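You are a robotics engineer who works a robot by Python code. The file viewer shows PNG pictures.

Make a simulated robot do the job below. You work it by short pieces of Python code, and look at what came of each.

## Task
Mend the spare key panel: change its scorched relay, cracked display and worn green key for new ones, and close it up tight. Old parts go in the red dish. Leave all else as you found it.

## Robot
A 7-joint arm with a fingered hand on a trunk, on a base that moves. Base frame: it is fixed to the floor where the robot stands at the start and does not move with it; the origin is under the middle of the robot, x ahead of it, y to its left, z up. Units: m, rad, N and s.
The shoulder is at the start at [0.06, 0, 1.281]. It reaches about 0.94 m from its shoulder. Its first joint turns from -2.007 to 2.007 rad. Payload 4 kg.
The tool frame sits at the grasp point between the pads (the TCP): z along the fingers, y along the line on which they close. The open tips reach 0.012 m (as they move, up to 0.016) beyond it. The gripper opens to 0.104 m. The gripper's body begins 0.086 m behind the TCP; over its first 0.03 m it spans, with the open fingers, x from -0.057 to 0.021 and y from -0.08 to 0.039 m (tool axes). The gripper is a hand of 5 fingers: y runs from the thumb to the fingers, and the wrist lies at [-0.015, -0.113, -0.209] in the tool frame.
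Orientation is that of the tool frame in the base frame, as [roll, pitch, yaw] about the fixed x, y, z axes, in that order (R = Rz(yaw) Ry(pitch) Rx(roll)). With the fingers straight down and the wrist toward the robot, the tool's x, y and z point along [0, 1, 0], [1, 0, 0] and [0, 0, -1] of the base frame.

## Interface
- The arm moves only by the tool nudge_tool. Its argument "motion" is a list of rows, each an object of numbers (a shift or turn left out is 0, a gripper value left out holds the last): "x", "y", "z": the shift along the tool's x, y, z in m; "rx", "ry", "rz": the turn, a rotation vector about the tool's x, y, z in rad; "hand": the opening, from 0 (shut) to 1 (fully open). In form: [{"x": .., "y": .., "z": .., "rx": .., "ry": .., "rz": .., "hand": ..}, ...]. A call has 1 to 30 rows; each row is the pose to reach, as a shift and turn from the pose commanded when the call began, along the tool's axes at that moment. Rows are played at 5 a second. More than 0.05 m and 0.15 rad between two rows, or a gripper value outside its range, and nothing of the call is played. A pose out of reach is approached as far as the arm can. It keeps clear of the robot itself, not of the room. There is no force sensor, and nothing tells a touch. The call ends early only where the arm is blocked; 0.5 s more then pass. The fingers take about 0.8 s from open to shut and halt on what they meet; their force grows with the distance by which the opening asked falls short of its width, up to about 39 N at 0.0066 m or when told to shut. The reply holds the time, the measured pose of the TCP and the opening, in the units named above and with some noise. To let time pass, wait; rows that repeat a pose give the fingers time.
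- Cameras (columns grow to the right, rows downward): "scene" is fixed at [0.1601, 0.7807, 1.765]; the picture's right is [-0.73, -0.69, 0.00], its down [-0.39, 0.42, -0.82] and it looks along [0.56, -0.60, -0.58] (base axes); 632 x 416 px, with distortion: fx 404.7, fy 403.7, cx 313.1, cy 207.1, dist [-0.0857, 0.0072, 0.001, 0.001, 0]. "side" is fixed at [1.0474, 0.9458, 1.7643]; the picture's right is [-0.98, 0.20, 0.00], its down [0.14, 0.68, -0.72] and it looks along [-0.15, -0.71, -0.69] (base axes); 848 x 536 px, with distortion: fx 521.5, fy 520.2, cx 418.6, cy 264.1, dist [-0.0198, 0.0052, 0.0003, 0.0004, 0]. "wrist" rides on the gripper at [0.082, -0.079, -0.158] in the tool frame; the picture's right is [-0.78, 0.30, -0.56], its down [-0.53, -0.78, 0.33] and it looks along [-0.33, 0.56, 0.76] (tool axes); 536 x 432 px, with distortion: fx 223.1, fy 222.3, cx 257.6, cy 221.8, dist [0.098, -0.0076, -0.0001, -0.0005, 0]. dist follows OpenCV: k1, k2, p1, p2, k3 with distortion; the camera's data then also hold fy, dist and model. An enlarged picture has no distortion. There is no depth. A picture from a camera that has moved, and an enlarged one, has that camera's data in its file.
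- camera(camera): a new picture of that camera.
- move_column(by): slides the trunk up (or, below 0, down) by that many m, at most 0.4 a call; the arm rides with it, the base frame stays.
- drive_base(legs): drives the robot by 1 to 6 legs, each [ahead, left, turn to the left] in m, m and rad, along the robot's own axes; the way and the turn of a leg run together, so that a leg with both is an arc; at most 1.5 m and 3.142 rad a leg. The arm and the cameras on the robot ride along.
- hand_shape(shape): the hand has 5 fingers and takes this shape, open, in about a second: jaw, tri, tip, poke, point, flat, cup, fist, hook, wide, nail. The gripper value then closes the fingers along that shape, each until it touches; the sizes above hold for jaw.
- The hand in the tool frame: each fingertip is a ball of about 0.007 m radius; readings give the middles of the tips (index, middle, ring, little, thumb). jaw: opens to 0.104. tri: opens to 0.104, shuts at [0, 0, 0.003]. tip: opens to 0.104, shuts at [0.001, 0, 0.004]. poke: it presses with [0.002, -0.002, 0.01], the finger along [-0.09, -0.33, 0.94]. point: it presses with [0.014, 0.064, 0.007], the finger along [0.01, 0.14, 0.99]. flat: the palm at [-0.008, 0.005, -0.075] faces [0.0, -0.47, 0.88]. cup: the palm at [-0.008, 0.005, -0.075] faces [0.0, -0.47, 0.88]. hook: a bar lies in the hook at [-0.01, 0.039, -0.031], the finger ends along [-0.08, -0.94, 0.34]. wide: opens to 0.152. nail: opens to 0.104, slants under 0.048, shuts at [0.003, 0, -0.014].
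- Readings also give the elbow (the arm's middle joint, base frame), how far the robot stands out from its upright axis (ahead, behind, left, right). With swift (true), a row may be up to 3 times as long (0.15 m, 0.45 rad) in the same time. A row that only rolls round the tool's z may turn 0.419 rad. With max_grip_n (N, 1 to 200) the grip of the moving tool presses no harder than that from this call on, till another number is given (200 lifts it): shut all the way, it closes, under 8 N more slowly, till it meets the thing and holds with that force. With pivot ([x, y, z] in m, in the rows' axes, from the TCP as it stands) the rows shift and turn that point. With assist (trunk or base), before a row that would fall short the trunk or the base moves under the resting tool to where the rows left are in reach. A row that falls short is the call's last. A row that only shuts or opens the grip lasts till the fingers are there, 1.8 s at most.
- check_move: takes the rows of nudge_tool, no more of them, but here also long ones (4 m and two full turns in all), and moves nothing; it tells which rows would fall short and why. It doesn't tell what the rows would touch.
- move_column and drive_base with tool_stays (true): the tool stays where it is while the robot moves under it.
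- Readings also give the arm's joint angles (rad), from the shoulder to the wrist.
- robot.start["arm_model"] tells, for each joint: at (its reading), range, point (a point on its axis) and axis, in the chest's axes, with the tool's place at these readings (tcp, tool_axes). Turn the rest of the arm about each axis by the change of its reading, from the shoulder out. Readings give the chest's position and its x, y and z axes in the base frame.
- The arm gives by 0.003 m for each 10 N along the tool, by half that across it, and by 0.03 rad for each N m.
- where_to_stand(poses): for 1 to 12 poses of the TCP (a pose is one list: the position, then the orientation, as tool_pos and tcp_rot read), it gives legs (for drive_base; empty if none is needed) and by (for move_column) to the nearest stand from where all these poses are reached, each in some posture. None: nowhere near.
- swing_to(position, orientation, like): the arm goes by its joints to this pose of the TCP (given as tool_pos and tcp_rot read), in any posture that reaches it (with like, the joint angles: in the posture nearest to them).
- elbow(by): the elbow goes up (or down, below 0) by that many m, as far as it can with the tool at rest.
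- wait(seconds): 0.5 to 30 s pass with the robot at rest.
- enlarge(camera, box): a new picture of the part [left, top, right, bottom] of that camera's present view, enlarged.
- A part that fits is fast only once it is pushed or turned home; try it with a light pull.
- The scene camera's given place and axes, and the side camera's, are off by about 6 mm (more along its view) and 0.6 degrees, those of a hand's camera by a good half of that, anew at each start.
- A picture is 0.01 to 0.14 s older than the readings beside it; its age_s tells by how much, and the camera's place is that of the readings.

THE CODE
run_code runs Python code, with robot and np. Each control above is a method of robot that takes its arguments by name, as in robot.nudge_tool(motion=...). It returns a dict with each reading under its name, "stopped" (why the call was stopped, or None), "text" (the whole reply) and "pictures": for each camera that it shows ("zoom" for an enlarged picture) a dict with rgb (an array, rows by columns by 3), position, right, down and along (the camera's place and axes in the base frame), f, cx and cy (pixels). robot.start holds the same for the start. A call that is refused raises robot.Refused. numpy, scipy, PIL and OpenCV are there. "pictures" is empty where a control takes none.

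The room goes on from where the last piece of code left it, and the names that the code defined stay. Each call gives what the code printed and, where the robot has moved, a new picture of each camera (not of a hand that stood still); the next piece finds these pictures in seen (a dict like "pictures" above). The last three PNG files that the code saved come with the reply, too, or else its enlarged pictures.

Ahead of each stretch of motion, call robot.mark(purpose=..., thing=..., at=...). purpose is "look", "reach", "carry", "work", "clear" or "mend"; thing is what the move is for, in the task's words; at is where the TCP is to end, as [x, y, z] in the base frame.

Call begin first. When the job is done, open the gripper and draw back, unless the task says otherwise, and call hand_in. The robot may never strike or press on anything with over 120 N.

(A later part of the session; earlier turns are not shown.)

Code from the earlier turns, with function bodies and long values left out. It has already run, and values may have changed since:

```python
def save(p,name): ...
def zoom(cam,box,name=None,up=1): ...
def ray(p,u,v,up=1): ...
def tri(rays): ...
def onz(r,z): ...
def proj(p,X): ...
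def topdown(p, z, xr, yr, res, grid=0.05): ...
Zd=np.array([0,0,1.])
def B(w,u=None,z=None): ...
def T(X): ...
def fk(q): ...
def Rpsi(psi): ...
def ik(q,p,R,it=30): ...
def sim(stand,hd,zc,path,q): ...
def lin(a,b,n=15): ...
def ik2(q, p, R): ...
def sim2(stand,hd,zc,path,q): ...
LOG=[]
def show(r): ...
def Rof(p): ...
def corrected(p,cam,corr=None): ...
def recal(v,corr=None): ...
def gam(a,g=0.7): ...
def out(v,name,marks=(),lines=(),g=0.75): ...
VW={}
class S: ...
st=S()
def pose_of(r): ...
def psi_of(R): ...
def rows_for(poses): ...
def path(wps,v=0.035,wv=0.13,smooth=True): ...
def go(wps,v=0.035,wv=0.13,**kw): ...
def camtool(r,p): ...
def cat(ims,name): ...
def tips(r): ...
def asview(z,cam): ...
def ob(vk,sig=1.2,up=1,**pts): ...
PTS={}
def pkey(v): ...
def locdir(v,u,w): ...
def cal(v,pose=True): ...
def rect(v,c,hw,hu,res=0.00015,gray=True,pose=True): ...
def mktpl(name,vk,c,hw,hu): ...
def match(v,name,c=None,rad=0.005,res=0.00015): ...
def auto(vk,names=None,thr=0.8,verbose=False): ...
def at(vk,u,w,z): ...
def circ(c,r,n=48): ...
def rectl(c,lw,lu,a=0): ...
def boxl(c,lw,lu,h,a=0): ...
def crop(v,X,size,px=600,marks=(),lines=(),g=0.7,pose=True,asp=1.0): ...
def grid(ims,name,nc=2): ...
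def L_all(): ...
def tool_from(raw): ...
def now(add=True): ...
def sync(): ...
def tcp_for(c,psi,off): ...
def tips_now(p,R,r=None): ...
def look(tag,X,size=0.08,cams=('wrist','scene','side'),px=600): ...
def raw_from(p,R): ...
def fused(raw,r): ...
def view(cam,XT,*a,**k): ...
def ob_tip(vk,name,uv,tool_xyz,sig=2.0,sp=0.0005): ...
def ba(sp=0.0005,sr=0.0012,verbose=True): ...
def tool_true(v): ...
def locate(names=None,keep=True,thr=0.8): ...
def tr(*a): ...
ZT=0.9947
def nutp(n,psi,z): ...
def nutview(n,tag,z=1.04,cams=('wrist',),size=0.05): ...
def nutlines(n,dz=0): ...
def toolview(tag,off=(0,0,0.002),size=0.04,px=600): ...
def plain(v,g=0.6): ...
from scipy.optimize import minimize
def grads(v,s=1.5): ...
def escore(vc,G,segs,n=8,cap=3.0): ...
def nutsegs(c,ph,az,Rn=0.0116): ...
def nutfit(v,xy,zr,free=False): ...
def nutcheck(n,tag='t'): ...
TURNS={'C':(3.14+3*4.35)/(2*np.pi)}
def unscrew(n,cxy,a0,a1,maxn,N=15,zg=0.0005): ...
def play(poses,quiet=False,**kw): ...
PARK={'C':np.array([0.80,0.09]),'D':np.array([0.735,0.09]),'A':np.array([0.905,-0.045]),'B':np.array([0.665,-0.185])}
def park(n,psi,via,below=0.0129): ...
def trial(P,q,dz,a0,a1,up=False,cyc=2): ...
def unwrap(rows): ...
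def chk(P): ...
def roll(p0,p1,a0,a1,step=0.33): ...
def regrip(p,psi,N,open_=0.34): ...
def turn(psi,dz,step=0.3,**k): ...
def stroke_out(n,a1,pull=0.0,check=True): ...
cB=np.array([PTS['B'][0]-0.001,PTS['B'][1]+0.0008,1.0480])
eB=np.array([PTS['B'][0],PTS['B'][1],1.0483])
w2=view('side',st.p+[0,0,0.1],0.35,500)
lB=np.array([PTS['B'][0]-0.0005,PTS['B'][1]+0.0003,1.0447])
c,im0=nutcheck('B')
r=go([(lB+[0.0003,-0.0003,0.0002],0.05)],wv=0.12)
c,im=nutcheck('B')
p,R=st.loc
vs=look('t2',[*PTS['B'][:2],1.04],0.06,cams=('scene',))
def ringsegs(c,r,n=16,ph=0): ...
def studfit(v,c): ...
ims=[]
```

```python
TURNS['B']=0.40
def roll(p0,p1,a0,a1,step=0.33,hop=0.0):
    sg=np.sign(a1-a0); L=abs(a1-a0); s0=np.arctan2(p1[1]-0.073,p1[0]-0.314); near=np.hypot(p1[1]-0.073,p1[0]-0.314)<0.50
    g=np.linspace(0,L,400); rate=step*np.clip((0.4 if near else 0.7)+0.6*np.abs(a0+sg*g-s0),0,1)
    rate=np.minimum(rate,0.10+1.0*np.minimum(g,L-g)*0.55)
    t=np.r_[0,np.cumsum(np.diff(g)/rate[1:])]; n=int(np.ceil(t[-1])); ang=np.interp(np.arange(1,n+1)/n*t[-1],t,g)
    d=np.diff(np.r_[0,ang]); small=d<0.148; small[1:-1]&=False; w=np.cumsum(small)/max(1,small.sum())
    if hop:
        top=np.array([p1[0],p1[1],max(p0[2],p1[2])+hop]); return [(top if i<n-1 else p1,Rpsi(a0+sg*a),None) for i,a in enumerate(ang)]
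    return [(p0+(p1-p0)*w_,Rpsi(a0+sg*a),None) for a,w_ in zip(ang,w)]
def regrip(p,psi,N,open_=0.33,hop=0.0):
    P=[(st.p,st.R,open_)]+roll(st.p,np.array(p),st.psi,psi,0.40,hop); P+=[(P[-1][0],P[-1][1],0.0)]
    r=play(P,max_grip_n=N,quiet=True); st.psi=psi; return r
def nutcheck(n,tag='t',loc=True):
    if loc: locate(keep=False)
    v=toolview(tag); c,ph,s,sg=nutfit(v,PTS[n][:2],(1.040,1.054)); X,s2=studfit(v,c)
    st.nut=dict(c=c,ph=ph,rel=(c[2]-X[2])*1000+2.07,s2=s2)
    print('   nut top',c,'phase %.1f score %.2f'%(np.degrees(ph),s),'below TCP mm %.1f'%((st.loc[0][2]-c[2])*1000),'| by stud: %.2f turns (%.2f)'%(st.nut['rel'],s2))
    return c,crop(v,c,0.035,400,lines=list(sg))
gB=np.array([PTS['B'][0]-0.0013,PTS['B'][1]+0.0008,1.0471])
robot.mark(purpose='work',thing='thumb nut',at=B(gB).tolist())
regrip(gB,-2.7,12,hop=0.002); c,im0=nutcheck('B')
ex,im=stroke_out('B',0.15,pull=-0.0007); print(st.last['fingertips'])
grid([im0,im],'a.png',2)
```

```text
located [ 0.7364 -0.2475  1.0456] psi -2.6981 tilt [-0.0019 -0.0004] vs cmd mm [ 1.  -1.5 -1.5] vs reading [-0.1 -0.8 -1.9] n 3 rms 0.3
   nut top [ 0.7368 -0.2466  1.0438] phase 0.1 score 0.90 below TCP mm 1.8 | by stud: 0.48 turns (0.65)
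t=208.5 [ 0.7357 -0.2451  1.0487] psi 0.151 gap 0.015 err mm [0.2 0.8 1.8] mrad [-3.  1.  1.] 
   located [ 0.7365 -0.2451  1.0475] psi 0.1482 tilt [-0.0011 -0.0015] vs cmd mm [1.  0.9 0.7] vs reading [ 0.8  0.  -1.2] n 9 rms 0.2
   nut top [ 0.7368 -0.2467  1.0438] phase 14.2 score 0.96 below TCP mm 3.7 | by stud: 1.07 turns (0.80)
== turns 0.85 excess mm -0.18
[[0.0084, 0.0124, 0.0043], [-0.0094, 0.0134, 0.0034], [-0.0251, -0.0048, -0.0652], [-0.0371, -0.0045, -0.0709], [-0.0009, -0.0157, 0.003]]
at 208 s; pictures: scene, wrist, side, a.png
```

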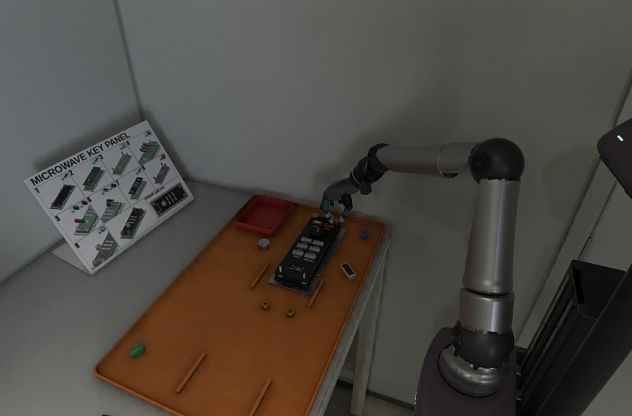

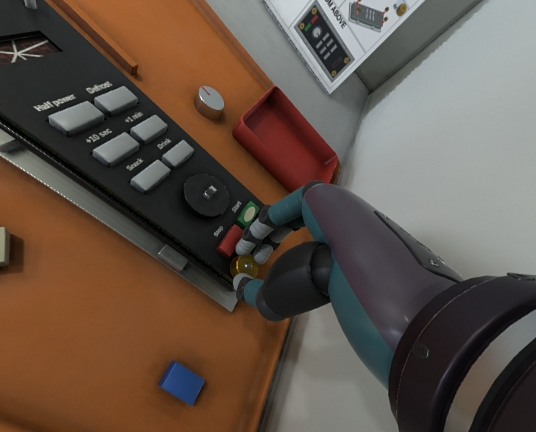

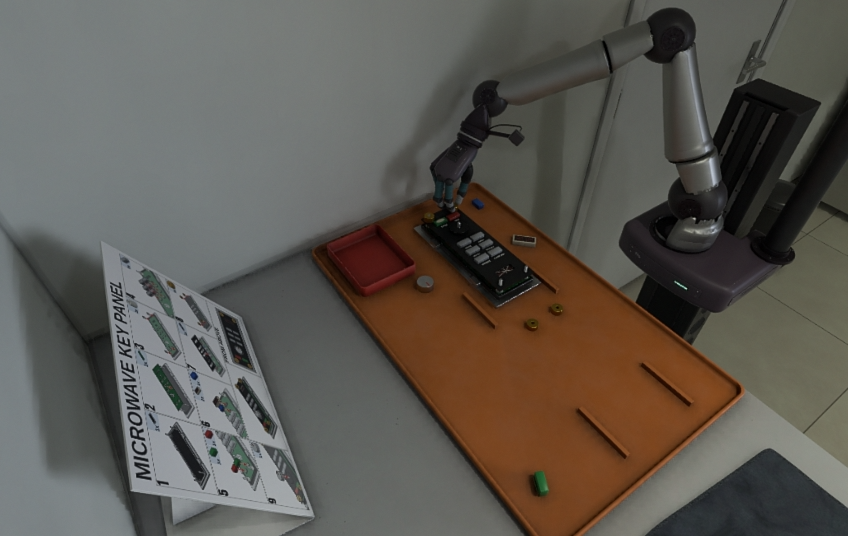

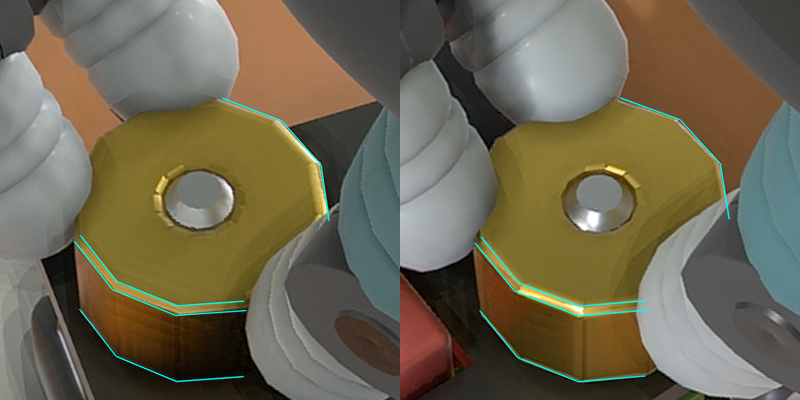

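```python
TURNS['B']=0.92
def run_out(n,g,a0,a1,target=4.42,maxn=10,zmin=1.0468):
    ims=[]
    for i in range(maxn):
        top=1.0431+0.001*TURNS[n]; last=TURNS[n]+(a1-a0)/(2*np.pi)>=target
        regrip([g[0],g[1],max(zmin,top+0.0018)],a0,12 if not last else 14,hop=0.002 if top<1.0465 else 0.0005)
        ex,im=stroke_out(n,a1,pull=0.0012 if last else -0.0006); ims.append(im)
        if last or abs(ex+0.0002)>0.0005 or st.loc[0][2]-st.nut['c'][2]>0.0048: break
    grid(ims,'a.png',min(4,len(ims)))
run_out('B',gB,-2.7,0.15,maxn=4)
```

```text
t=216.3 [ 0.7359 -0.2448  1.0475] psi 0.153 gap 0.0158 err mm [0.5 1.2 0.8] mrad [-3. -1.  3.] 
   located [ 0.736  -0.2447  1.0471] psi 0.1505 tilt [ 0.0006 -0.0019] vs cmd mm [0.5 1.3 0.4] vs reading [ 0.   0.1 -0.4] n 9 rms 0.2
   nut top [ 0.7368 -0.2467  1.0442] phase 23.3 score 0.94 below TCP mm 2.9 | by stud: 1.43 turns (0.86)
== turns 1.37 excess mm -0.31
t=224.7 [ 0.7364 -0.2449  1.0483] psi 0.155 gap 0.0145 err mm [1.  1.1 1.6] mrad [-9. -4.  5.] 
   located [ 0.7362 -0.2443  1.0474] psi 0.1510 tilt [ 0.0038 -0.0075] vs cmd mm [0.7 1.7 0.7] vs reading [-0.3  0.6 -0.9] n 9 rms 0.2
   nut top [ 0.7368 -0.2468  1.0447] phase 4.5 score 0.95 below TCP mm 2.7 | by stud: 1.98 turns (0.89)
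== turns 1.83 excess mm -0.25
t=233.1 [ 0.7366 -0.245   1.0486] psi 0.155 gap 0.0125 err mm [1.2 1.  1.9] mrad [-11.  -1.   5.] 
   located [ 0.7366 -0.2453  1.0473] psi 0.1519 tilt [ 0.0021 -0.0096] vs cmd mm [1.1 0.7 0.6] vs reading [-0.  -0.3 -1.3] n 9 rms 0.2
   nut top [ 0.7367 -0.2469  1.0452] phase 12.0 score 0.96 below TCP mm 2.0 | by stud: 2.23 turns (0.91)
== turns 2.28 excess mm -0.14
t=241.2 [ 0.7364 -0.2458  1.0488] psi 0.147 gap 0.0141 err mm [1.  0.2 1.8] mrad [-2. -2. -3.] 
   located [ 0.7371 -0.245   1.0473] psi 0.1468 tilt [0.0029 0.0002] vs cmd mm [1.7 1.  0.3] vs reading [ 0.7  0.8 -1.5] n 9 rms 0.2
   nut top [ 0.7368 -0.2468  1.0458] phase 18.4 score 0.95 below TCP mm 1.6 | by stud: 2.74 turns (0.94)
== turns 2.73 excess mm -0.08
at 241 s; pictures: scene, wrist, side, a.png
```

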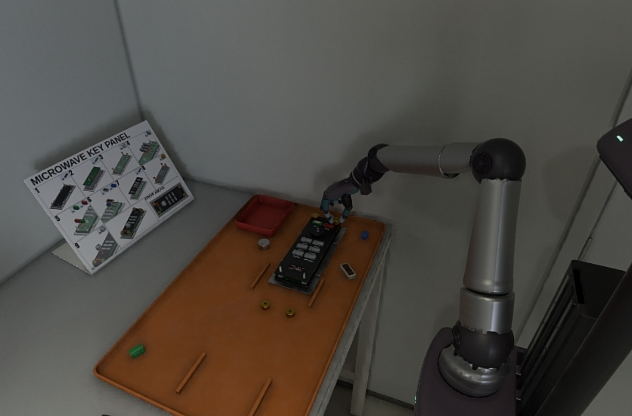

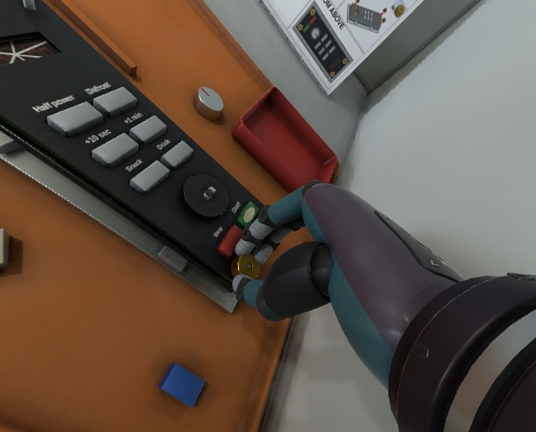

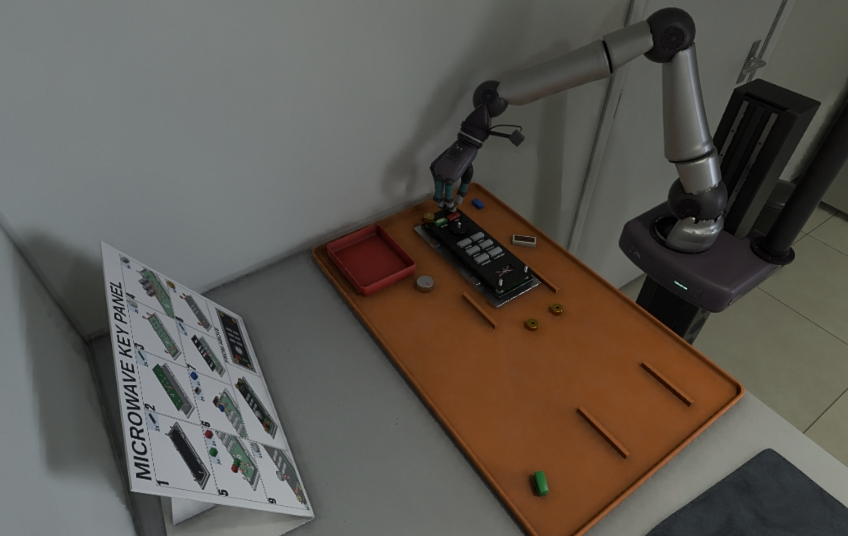

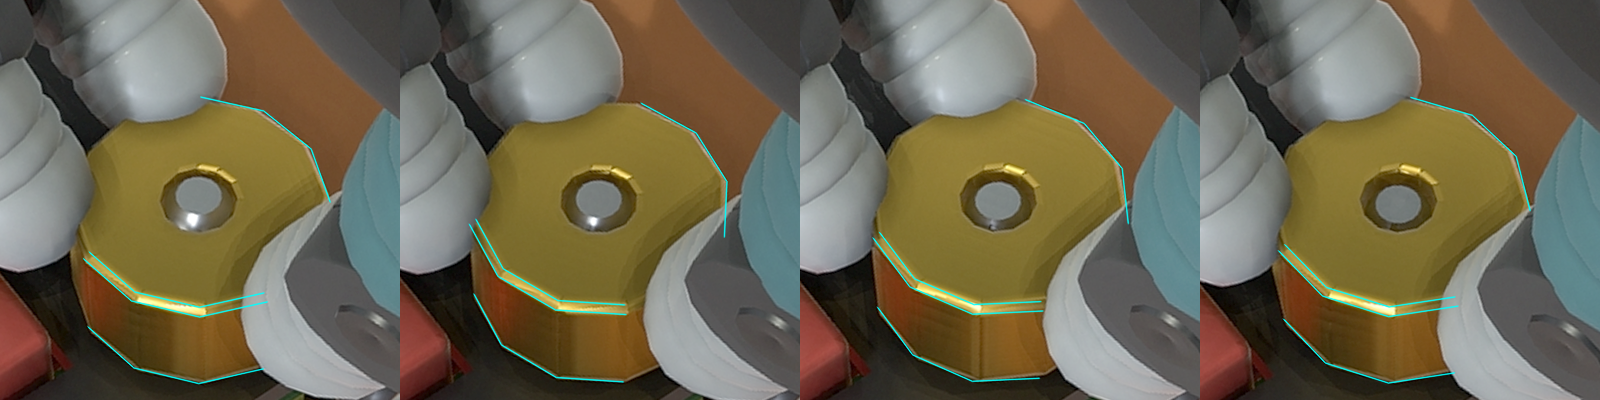

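```python
def run_out(n,g,a0,a1,target=4.05,maxn=10,zmin=1.0468):
    ims=[]
    for i in range(maxn):
        top=1.0431+0.001*TURNS[n]; last=TURNS[n]+(a1-a0)/(2*np.pi)>=target
        regrip([g[0],g[1],max(zmin,top+0.001)],a0,12 if not last else 14,hop=0.002 if top<1.0465 else 0.001)
        ex,im=stroke_out(n,a1,pull=0.0018 if last else -0.0006); ims.append(im)
        if last or abs(ex+0.0002)>0.0005 or st.loc[0][2]-st.nut['c'][2]>0.0048: break
    grid(ims,'a.png',min(4,len(ims)))
gB=gB+[0.0002,-0.0003,0]
run_out('B',gB,-2.7,0.15,maxn=4)
```

```text
t=249.4 [ 0.7358 -0.2446  1.0477] psi 0.157 gap 0.0148 err mm [0.1 1.6 1. ] mrad [-9. -1.  7.] 
   located [ 0.7365 -0.2447  1.0469] psi 0.1560 tilt [ 0.001  -0.0086] vs cmd mm [0.8 1.6 0.2] vs reading [ 0.7 -0.1 -0.8] n 9 rms 0.3
   nut top [ 0.7367 -0.2469  1.0469] phase 23.8 score 0.92 below TCP mm -0.0 | by stud: 3.13 turns (0.93)
== turns 3.19 excess mm 0.65
at 249 s; pictures: scene, wrist, side, a.png
```

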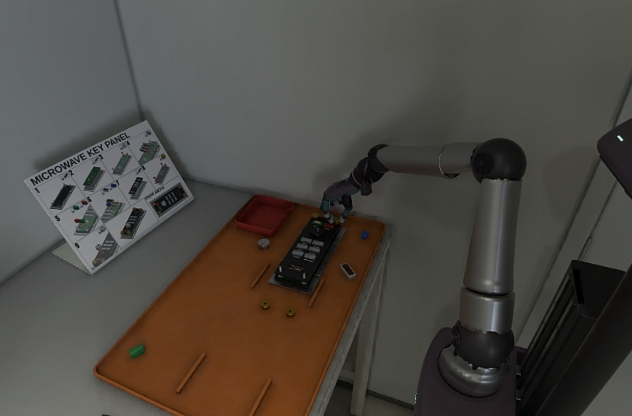

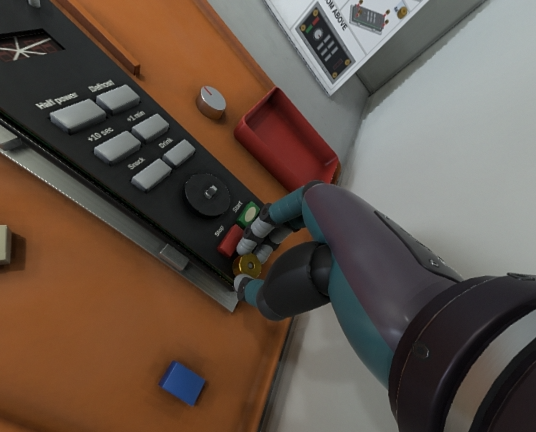

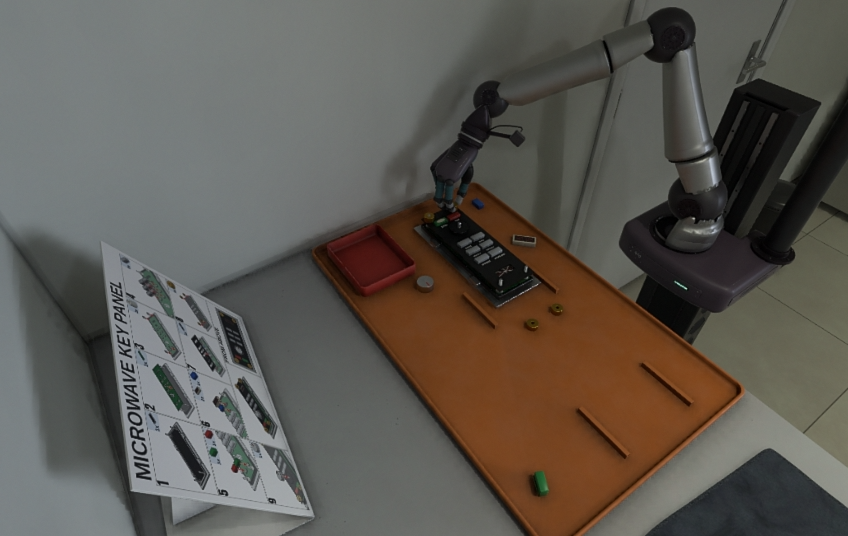

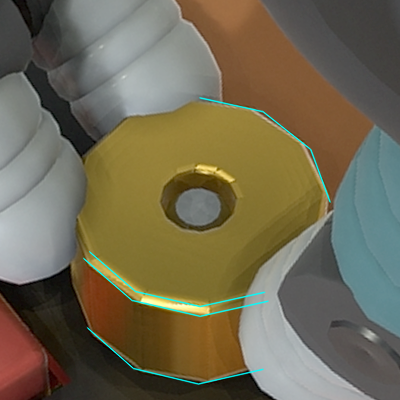

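```python
def stroke_out(n,a1,pull=0.0,check=True):
    da=a1-st.psi; turn(a1,pull+0.001*da/(2*np.pi),quiet=True); TURNS[n]+=da/(2*np.pi)
    c,im=nutcheck(n); ex=c[2]-(1.0431+0.001*TURNS[n]); e2=(st.nut['rel']-TURNS[n])/1000
    print('== turns %.2f excess mm %.2f / %.2f'%(TURNS[n],ex*1000,e2*1000))
    if st.nut['s2']>0.8 and abs(e2)<abs(ex): ex=e2
    return ex,im
run_out('B',gB,-2.7,0.15,maxn=2)
```

```text
located [ 0.7371 -0.2459  1.047 ] psi 0.1495 tilt [ 0.0033 -0.0063] vs cmd mm [ 1.5  0.3 -0.1] vs reading [ 0.5 -0.1 -2.2] n 9 rms 0.3
   nut top [ 0.7367 -0.2469  1.0471] phase 8.2 score 0.92 below TCP mm -0.1 | by stud: 3.48 turns (0.88)
== turns 3.64 excess mm 0.38 / -0.16
   located [ 0.7366 -0.2471  1.0493] psi 0.1476 tilt [-0.0017 -0.0016] vs cmd mm [ 1.  -0.9 -0.7] vs reading [ 0.4 -0.3 -0.9] n 9 rms 0.3
   nut top [ 0.7365 -0.2471  1.05  ] phase 23.4 score 0.90 below TCP mm -0.7 | by stud: 5.98 turns (0.34)
== turns 4.10 excess mm 2.80 / 1.89
at 265 s; pictures: scene, wrist, side, a.png
```

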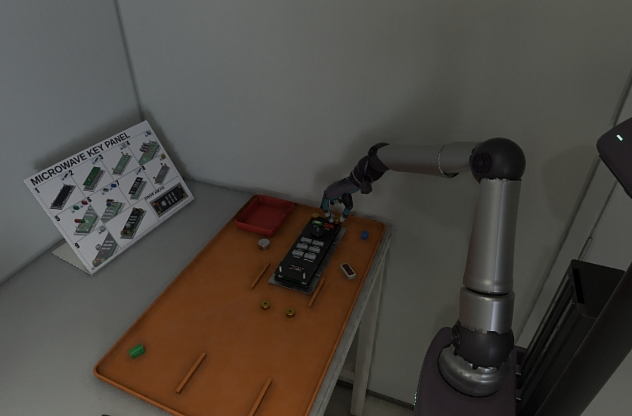

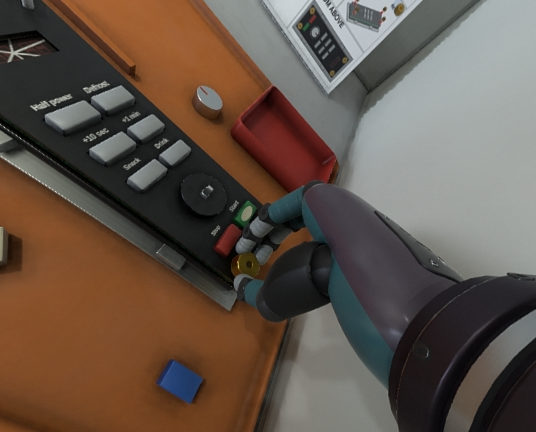

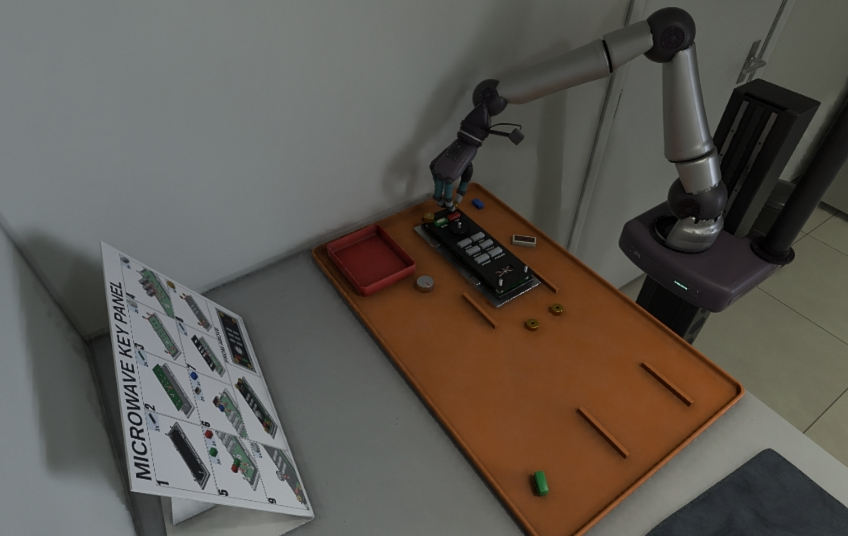

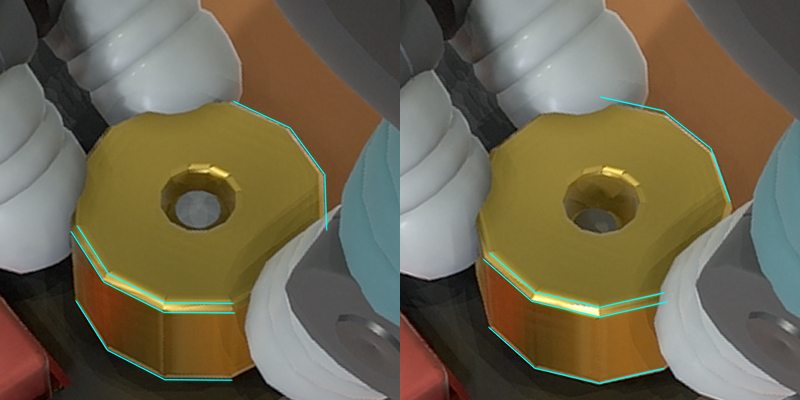

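```python
robot.mark(purpose='carry',thing='thumb nut',at=B(*PARK['B'],1.007).tolist())
p0=st.p.copy()
park('B',0.0,[(p0+[0,0,0.009],0.15,None,0.003),(p0+[0,0,0.019],0.15,None,0.006),((0.70,-0.215,1.068),0.08),((0.668,-0.19,1.048),0.0)],below=0.0122)
gA=np.array([PTS['A'][0]-0.0012,PTS['A'][1]+0.0008,1.0450])
robot.mark(purpose='reach',thing='thumb nut',at=B(gA).tolist())
wps=[(st.p+[0,0,0.02],0.0,None,0.012),((0.668,-0.187,1.066),-0.5),((0.73,-0.21,1.088),-1.4),((0.79,-0.24,1.078),-2.3),(gA+[0,0,0.019],-2.65,0.33)]
P=path(wps,wv=0.145); print(len(P),chk(P))
r=go(wps,wv=0.145); st.psi=-2.65; print(r['joint angles'],T(np.array(r['elbow'])))
locate(keep=False)
v=view('wrist',[*PTS['A'][:2],1.04],0.05,500); c,ph,s,sg=nutfit(v,PTS['A'][:2],(1.04,1.046)); print(c,np.degrees(ph),s)
print(chk([(gA,Rpsi(a),None) for a in np.linspace(-2.65,0.2,15)]))
w=view('scene',[*PARK['B'],1.0],0.06,300)
grid([crop(v,c,0.045,400,lines=sg),crop(w,[*PARK['B'],1.0],0.06,400,lines=[circ([*PARK['B'],ZT+0.012],0.0116)])],'a.png',2)
```

```text
t=268.8 [ 0.6613 -0.1857  1.0086] psi 0.003 gap 0.0151 err mm [-0.7 -0.7  1.7] mrad [-0.  2.  3.] 
23 every row is in reach
t=275.6 [ 0.8013 -0.2448  1.0644] psi -2.649 gap 0.0352 err mm [-0.2  0.7  0.4] mrad [2. 1. 1.] 
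[0.459, 0.935, 0.143, 0.689, -0.623, 1.932, 2.199] [ 0.5667 -0.0518  1.2944]
   located [ 0.8016 -0.2455  1.0638] psi -2.6494 tilt [-0.0014  0.0023] vs cmd mm [ 0.1  0.  -0.2] vs reading [ 0.3 -0.7 -0.6] n 6 rms 0.2
[ 0.8026 -0.2465  1.0422] 0.16671718694957494 0.9554896792679645
every row is in reach
at 276 s; pictures: scene, wrist, side, a.png
```

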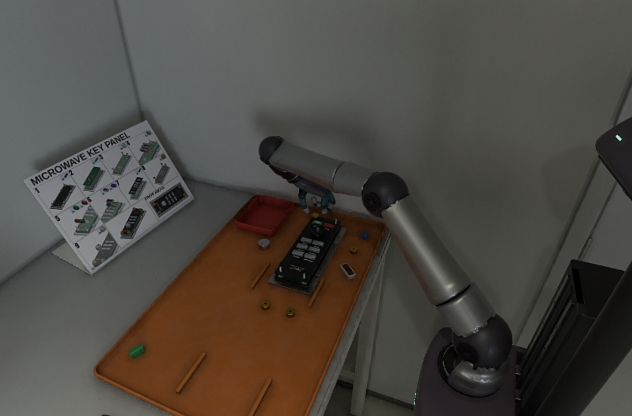

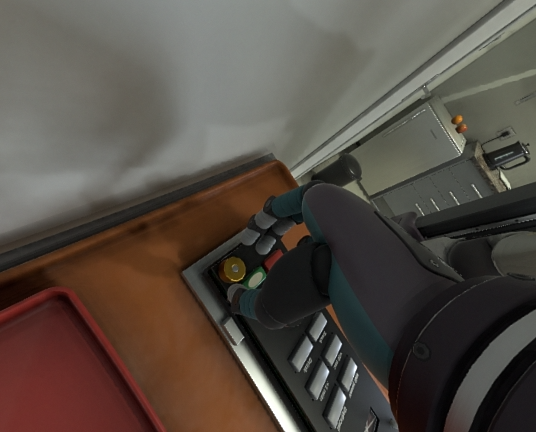

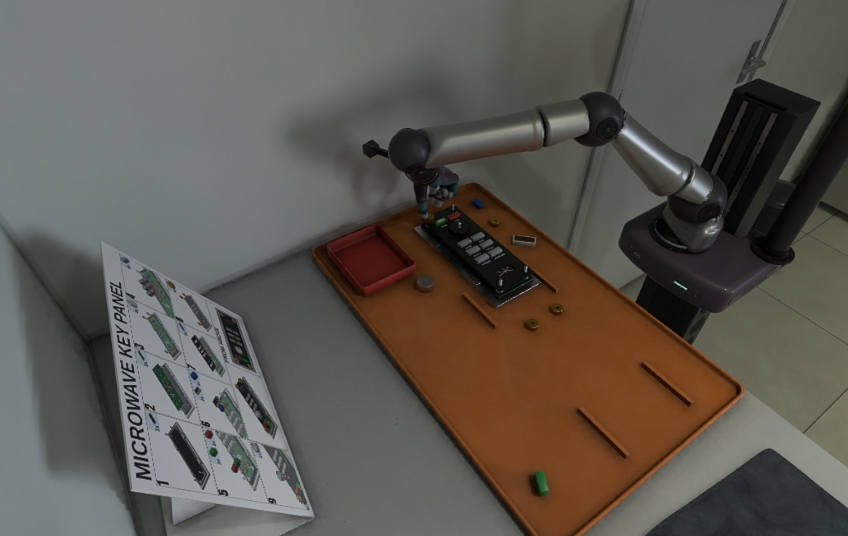

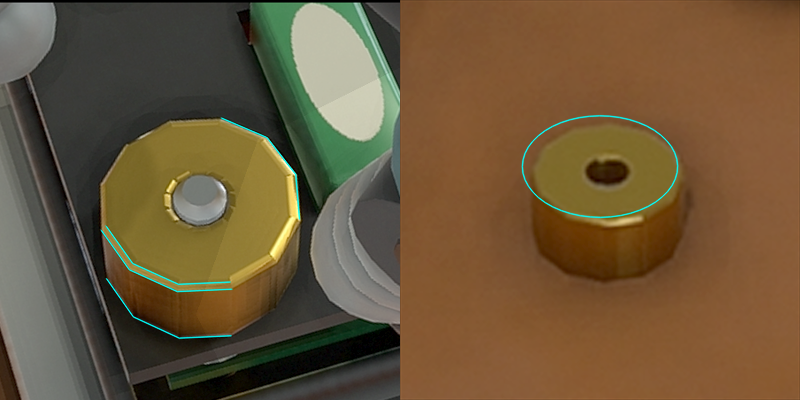

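```python
gA=np.array([PTS['A'][0]-0.0003,PTS['A'][1]+0.0002,1.0445])
r=go([(gA+[0,0,0.005],-2.65,None,0.014),(gA,-2.65,None,0.005)],quiet=True)
robot.mark(purpose='work',thing='thumb nut',at=B(gA).tolist())
r=play([(st.p,st.R,0.0)],max_grip_n=20); c,im0=nutcheck('A')
r=go([(gA,-1.97)],wv=0.12); st.psi=-1.97; TURNS['A']=0.68/(2*np.pi); c,im1=nutcheck('A')
regrip([gA[0],gA[1],1.0464],-2.65,12,hop=0.0); c,im2=nutcheck('A')
ex,im=stroke_out('A',0.15,pull=-0.0007)
grid([im0,im1,im2,im],'a.png',4)
```

```text
t=278.4 [ 0.8018 -0.245   1.0444] psi -2.646 gap 0.0148 err mm [-0.6  1.1 -0.1] mrad [2. 2. 4.] 
   located [ 0.8033 -0.247   1.0429] psi -2.6462 tilt [-0.0014  0.002 ] vs cmd mm [ 0.9 -0.8 -1.6] vs reading [ 1.5 -2.  -1.5] n 5 rms 0.1
   nut top [ 0.8026 -0.2465  1.0422] phase 0.3 score 0.96 below TCP mm 0.7 | by stud: -0.09 turns (0.65)
t=280.2 [ 0.8016 -0.245   1.0446] psi -1.971 gap 0.0144 err mm [-0.8  1.1  0.1] mrad [ 1.  3. -1.] 
   locate: nothing seen
   nut top [ 0.8026 -0.2461  1.0478] phase 6.7 score 0.76 below TCP mm -5.0 | by stud: 4.61 turns (0.49)
   located [ 0.8027 -0.2469  1.0445] psi -2.6494 tilt [-0.0001  0.0013] vs cmd mm [ 0.3 -0.7 -1.9] vs reading [-0.7 -1.  -1. ] n 5 rms 0.2
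   nut top [ 0.8027 -0.2464  1.0423] phase 7.1 score 0.92 below TCP mm 2.1 | by stud: 0.11 turns (0.66)
   located [ 0.803  -0.2427  1.0472] psi 0.1560 tilt [ 0.0042 -0.0007] vs cmd mm [0.6 3.4 1. ] vs reading [ 0.2  0.3 -0.1] n 6 rms 0.1
   nut top [ 0.8027 -0.2463  1.0445] phase 3.9 score 0.78 below TCP mm 2.7 | by stud: 0.70 turns (0.76)
== turns 0.55 excess mm 0.85 / 0.14
at 287 s; pictures: scene, wrist, side, a.png
```

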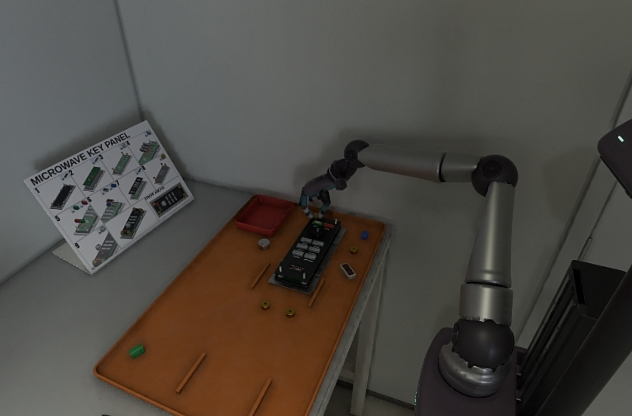

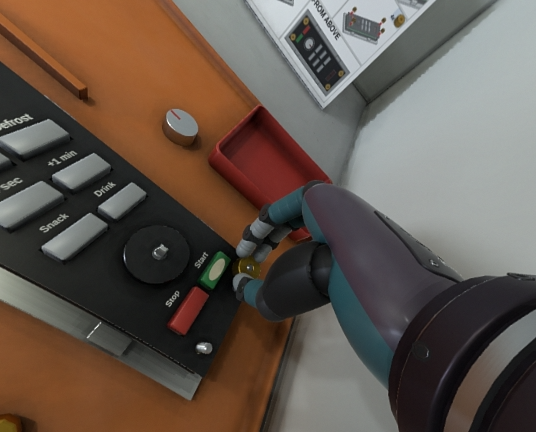

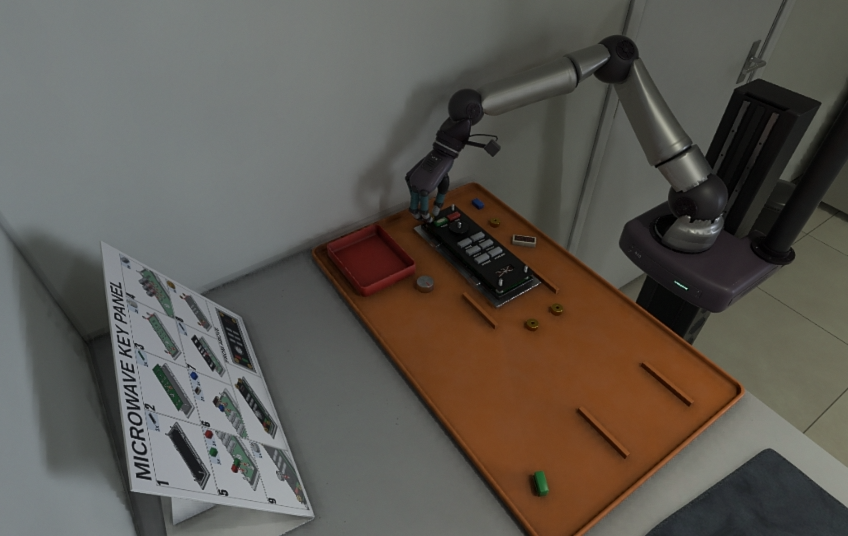

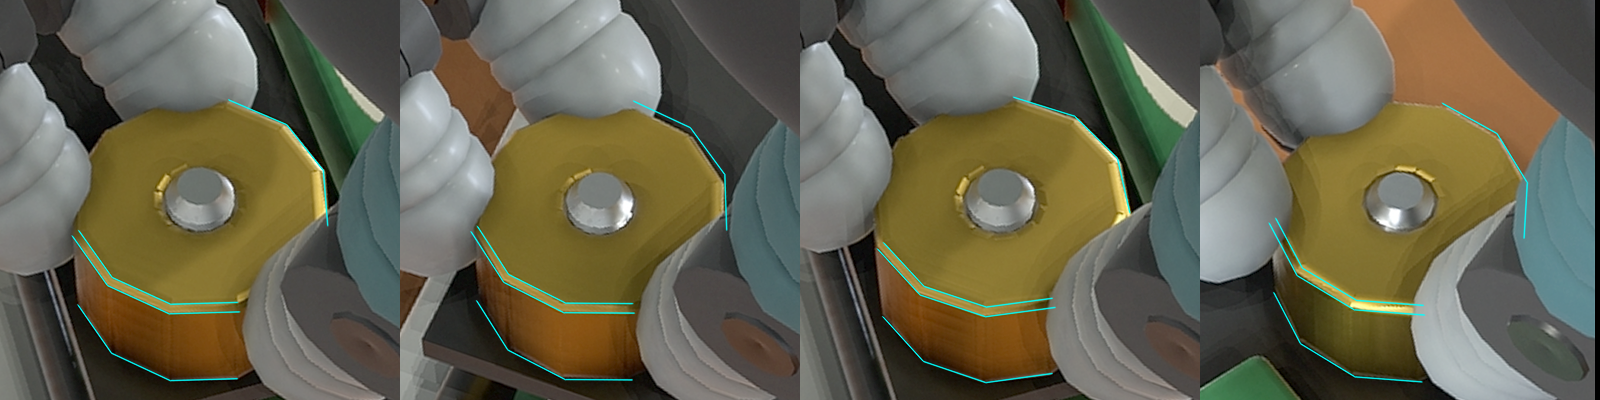

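```python
gA=np.array([PTS['A'][0]-0.0003,PTS['A'][1]-0.0009,1.0445])
def run_out(n,g,a0,a1,target=4.05,maxn=10,zmin=1.0466):
    ims=[]
    for i in range(maxn):
        top=1.0431+0.001*TURNS[n]; last=TURNS[n]+(a1-a0)/(2*np.pi)>=target
        regrip([g[0],g[1],max(zmin,top+0.001)],a0,12 if not last else 14,hop=0.002 if top<1.0465 else 0.001)
        ex,im=stroke_out(n,a1,pull=0.0018 if last else -0.0006); ims.append(im)
        if last or abs(st.nut['rel']-TURNS[n])>0.45 or st.loc[0][2]-st.nut['c'][2]>0.0045: break
    grid(ims,'a.png',min(4,len(ims)))
run_out('A',gA,-2.65,0.15,maxn=4)
```

```text
located [ 0.802  -0.2422  1.047 ] psi 0.1583 tilt [ 0.0044 -0.0051] vs cmd mm [-0.4  5.   0.5] vs reading [ 0.3  0.3 -1.1] n 6 rms 0.1
   nut top [ 0.8028 -0.2462  1.0449] phase 6.8 score 0.81 below TCP mm 2.1 | by stud: 1.03 turns (0.81)
== turns 1.00 excess mm 0.76 / 0.03
   located [ 0.8026 -0.2422  1.046 ] psi 0.1587 tilt [ 0.001  -0.0068] vs cmd mm [ 0.2  5.  -0.4] vs reading [ 0.5  0.3 -1.1] n 6 rms 0.2
   nut top [ 0.8027 -0.2463  1.0452] phase 14.2 score 0.88 below TCP mm 0.8 | by stud: 1.40 turns (0.86)
== turns 1.45 excess mm 0.65 / -0.04
   located [ 0.8034 -0.2414  1.0467] psi 0.1596 tilt [ 0.0034 -0.0009] vs cmd mm [1.  5.8 0.3] vs reading [ 0.  -0.6 -1.2] n 6 rms 0.1
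   nut top [ 0.8028 -0.2462  1.0459] phase 4.4 score 0.75 below TCP mm 0.9 | by stud: 2.08 turns (0.88)
== turns 1.89 excess mm 0.88 / 0.19
   located [ 0.8029 -0.242   1.0465] psi 0.1606 tilt [ 0.0007 -0.0047] vs cmd mm [0.5 5.2 0.1] vs reading [ 1.6  0.4 -1.3] n 6 rms 0.1
   nut top [ 0.8028 -0.2462  1.0462] phase 20.9 score 0.86 below TCP mm 0.4 | by stud: 2.35 turns (0.94)
== turns 2.34 excess mm 0.76 / 0.02
at 318 s; pictures: scene, wrist, side, a.png
```

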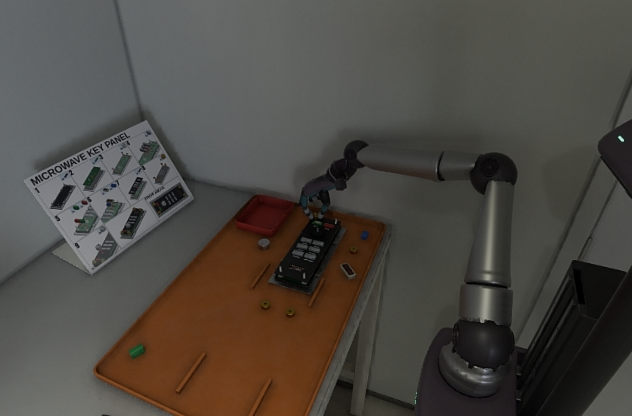

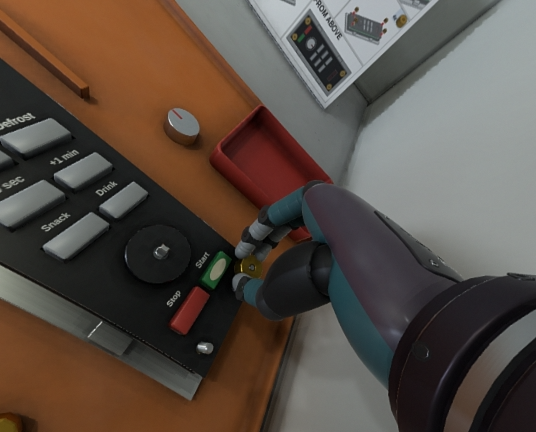

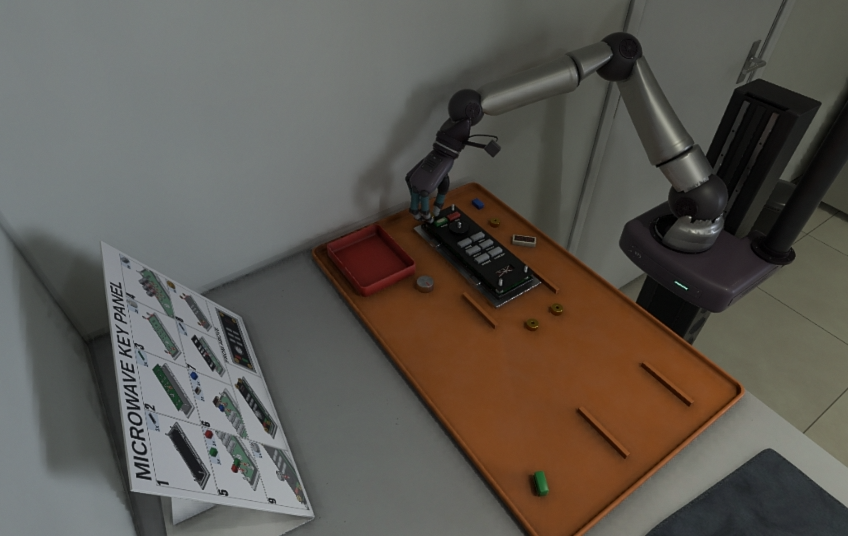

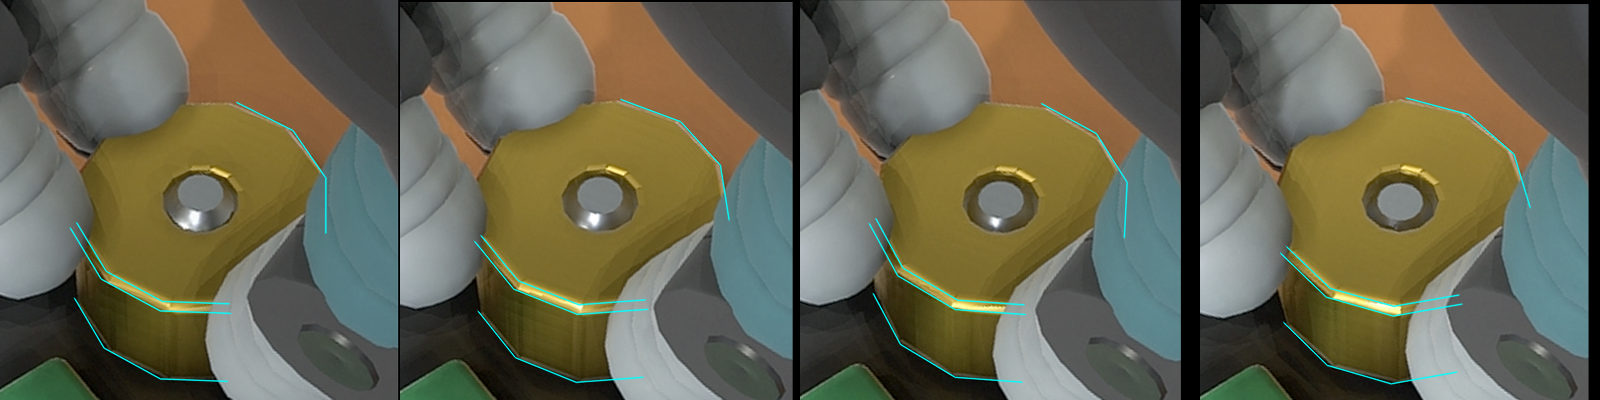

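```python
r=st.last; print(r['text'])
q=np.array(r['joint angles']); Rc=np.array(r['chest axes']).T; c=np.array(r['chest position'])
pp,RR,ps,ax=fk(q); print([T(Rc@p+c) for p in ps],T(Rc@pp+c))
for l in LOG[-6:]: print(l['clock'],T(np.array(l['tool_pos'])),l['joint angles'],T(np.array(l['chest position'])),l['robot x, y, heading'])
wr=T(Rc@ps[5]+c)
a=view('side',wr-[0.05,0,0.03],0.42,700); b=view('scene',wr-[0.05,0,0.03],0.42,700)
cat([out(a,None,[wr,(wr[0],-0.35,wr[2])]),out(b,None,[wr,(wr[0],-0.35,wr[2])])],'a.png')
```

```text
clock: 318.0
tool_pos: [0.834, 0.073, 1.0478]
tcp_rot: [-3.141, 0.004, 2.114]
finger_gap: 0.0137
shape: tri
fingertips: [[0.0086, 0.0089, 0.0027], [-0.0077, 0.0141, 0.0033], [-0.0251, -0.0059, -0.0652], [-0.037, -0.0067, -0.0705], [0.0004, -0.0162, 0.0028]]
joint angles: [1.398, 0.85, 1.152, 1.372, -0.435, 0.826, -0.576]
elbow: [0.4003, -0.0401, 1.3141]
joints allow a turn about the tool's z of: [2.967, -1.396]
trunk travel left (down, up): [-0.665, 0.325]
robot x, y, heading: [0.2074, 0.1582, 0.377]
stands out: [0.605, 0.276, 0.276, 0.401]
chest position: [0.2081, 0.1616, 1.0843]
chest axes: [[0.9282, 0.3721, -0.0004], [-0.3721, 0.9282, -0.0003], [0.0003, 0.0004, 1.0]]
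[array([0.3129, 0.0722, 0.9844]), array([0.3129, 0.0721, 1.0844]), array([ 0.3266, -0.0056,  1.1537]), array([ 0.3583, -0.1869,  1.3154]), array([ 0.465 , -0.215 ,  1.2965]), array([ 0.6919, -0.2748,  1.2561]), array([ 0.7335, -0.2682,  1.2002])] [ 0.8014 -0.2425  1.0468]
299.5 [ 0.8039 -0.2469  1.0453] [0.452, 0.949, 0.117, 0.721, -0.599, 1.883, 2.215] [0.2545 0.0723 1.0859] [0.2075, 0.1581, 0.377]
302.5 [ 0.802  -0.2425  1.0471] [1.412, 0.871, 1.189, 1.374, -0.483, 0.833, -0.546] [0.2528 0.0716 1.0843] [0.2074, 0.1582, 0.379]
307.1 [ 0.8024 -0.2472  1.0464] [0.442, 0.951, 0.087, 0.712, -0.581, 1.887, 2.201] [0.2551 0.0719 1.0854] [0.2075, 0.1581, 0.377]
310.1 [ 0.8034 -0.2408  1.0479] [1.405, 0.859, 1.169, 1.372, -0.452, 0.829, -0.564] [0.2532 0.0735 1.084 ] [0.2074, 0.1582, 0.379]
315.0 [ 0.8042 -0.2464  1.0475] [0.426, 0.948, 0.045, 0.714, -0.552, 1.878, 2.189] [0.2556 0.0722 1.0864] [0.2076, 0.1581, 0.377]
318.0 [ 0.8013 -0.2424  1.0478] [1.398, 0.85, 1.152, 1.372, -0.435, 0.826, -0.576] [0.2533 0.0726 1.0843] [0.2074, 0.1582, 0.377]
at 318 s; pictures: a.png
```

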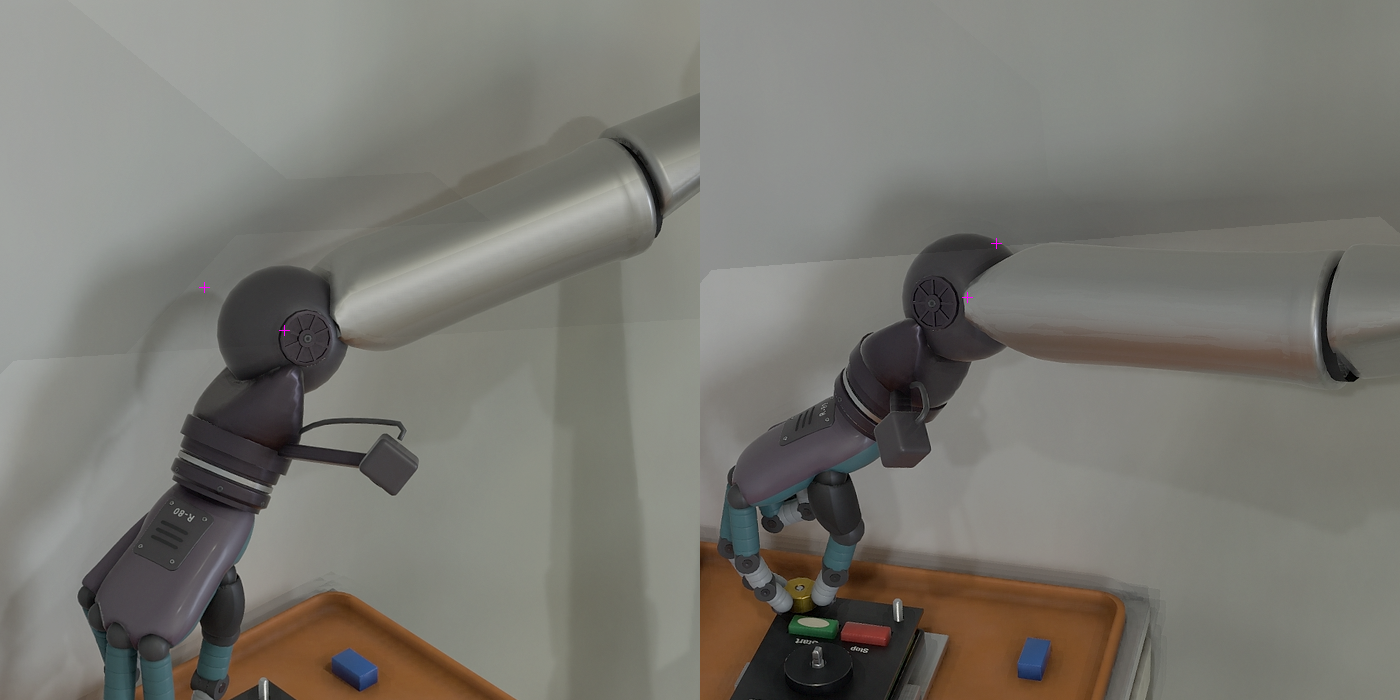

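```python
STEP=[0.2]
def turn(psi,dz,step=None,**k):
    r=play(roll(st.p,st.p+[0,0,dz],st.psi,psi,step or STEP[0]),**k); st.psi=psi; return r
gA=np.array([PTS['A'][0]-0.0003,PTS['A'][1]-0.0004,1.0445])
run_out('A',gA,-2.65,0.12,maxn=2); print(st.last['joint angles'],st.last['fingertips'][:2])
```

```text
located [ 0.8029 -0.2423  1.0468] psi 0.1278 tilt [0.0056 0.0014] vs cmd mm [0.5 4.5 0.4] vs reading [-0.6  0.5  0. ] n 5 rms 0.1
   nut top [ 0.8028 -0.2462  1.0466] phase 15.1 score 0.88 below TCP mm 0.3 | by stud: 2.85 turns (0.91)
== turns 2.78 excess mm 0.68 / 0.07
   located [ 0.8025 -0.2418  1.0469] psi 0.1255 tilt [ 0.0003 -0.0003] vs cmd mm [0.1 5.  0.2] vs reading [ 1.1  1.1 -1.8] n 5 rms 0.1
   nut top [ 0.8028 -0.2462  1.0472] phase 1.3 score 0.83 below TCP mm -0.3 | by stud: 3.44 turns (0.89)
== turns 3.22 excess mm 0.89 / 0.23
[1.389, 0.822, 1.117, 1.384, -0.403, 0.801, -0.559] [[0.0092, 0.01, 0.0035], [-0.0076, 0.0152, 0.0041]]
at 336 s; pictures: scene, wrist, side, a.png
```

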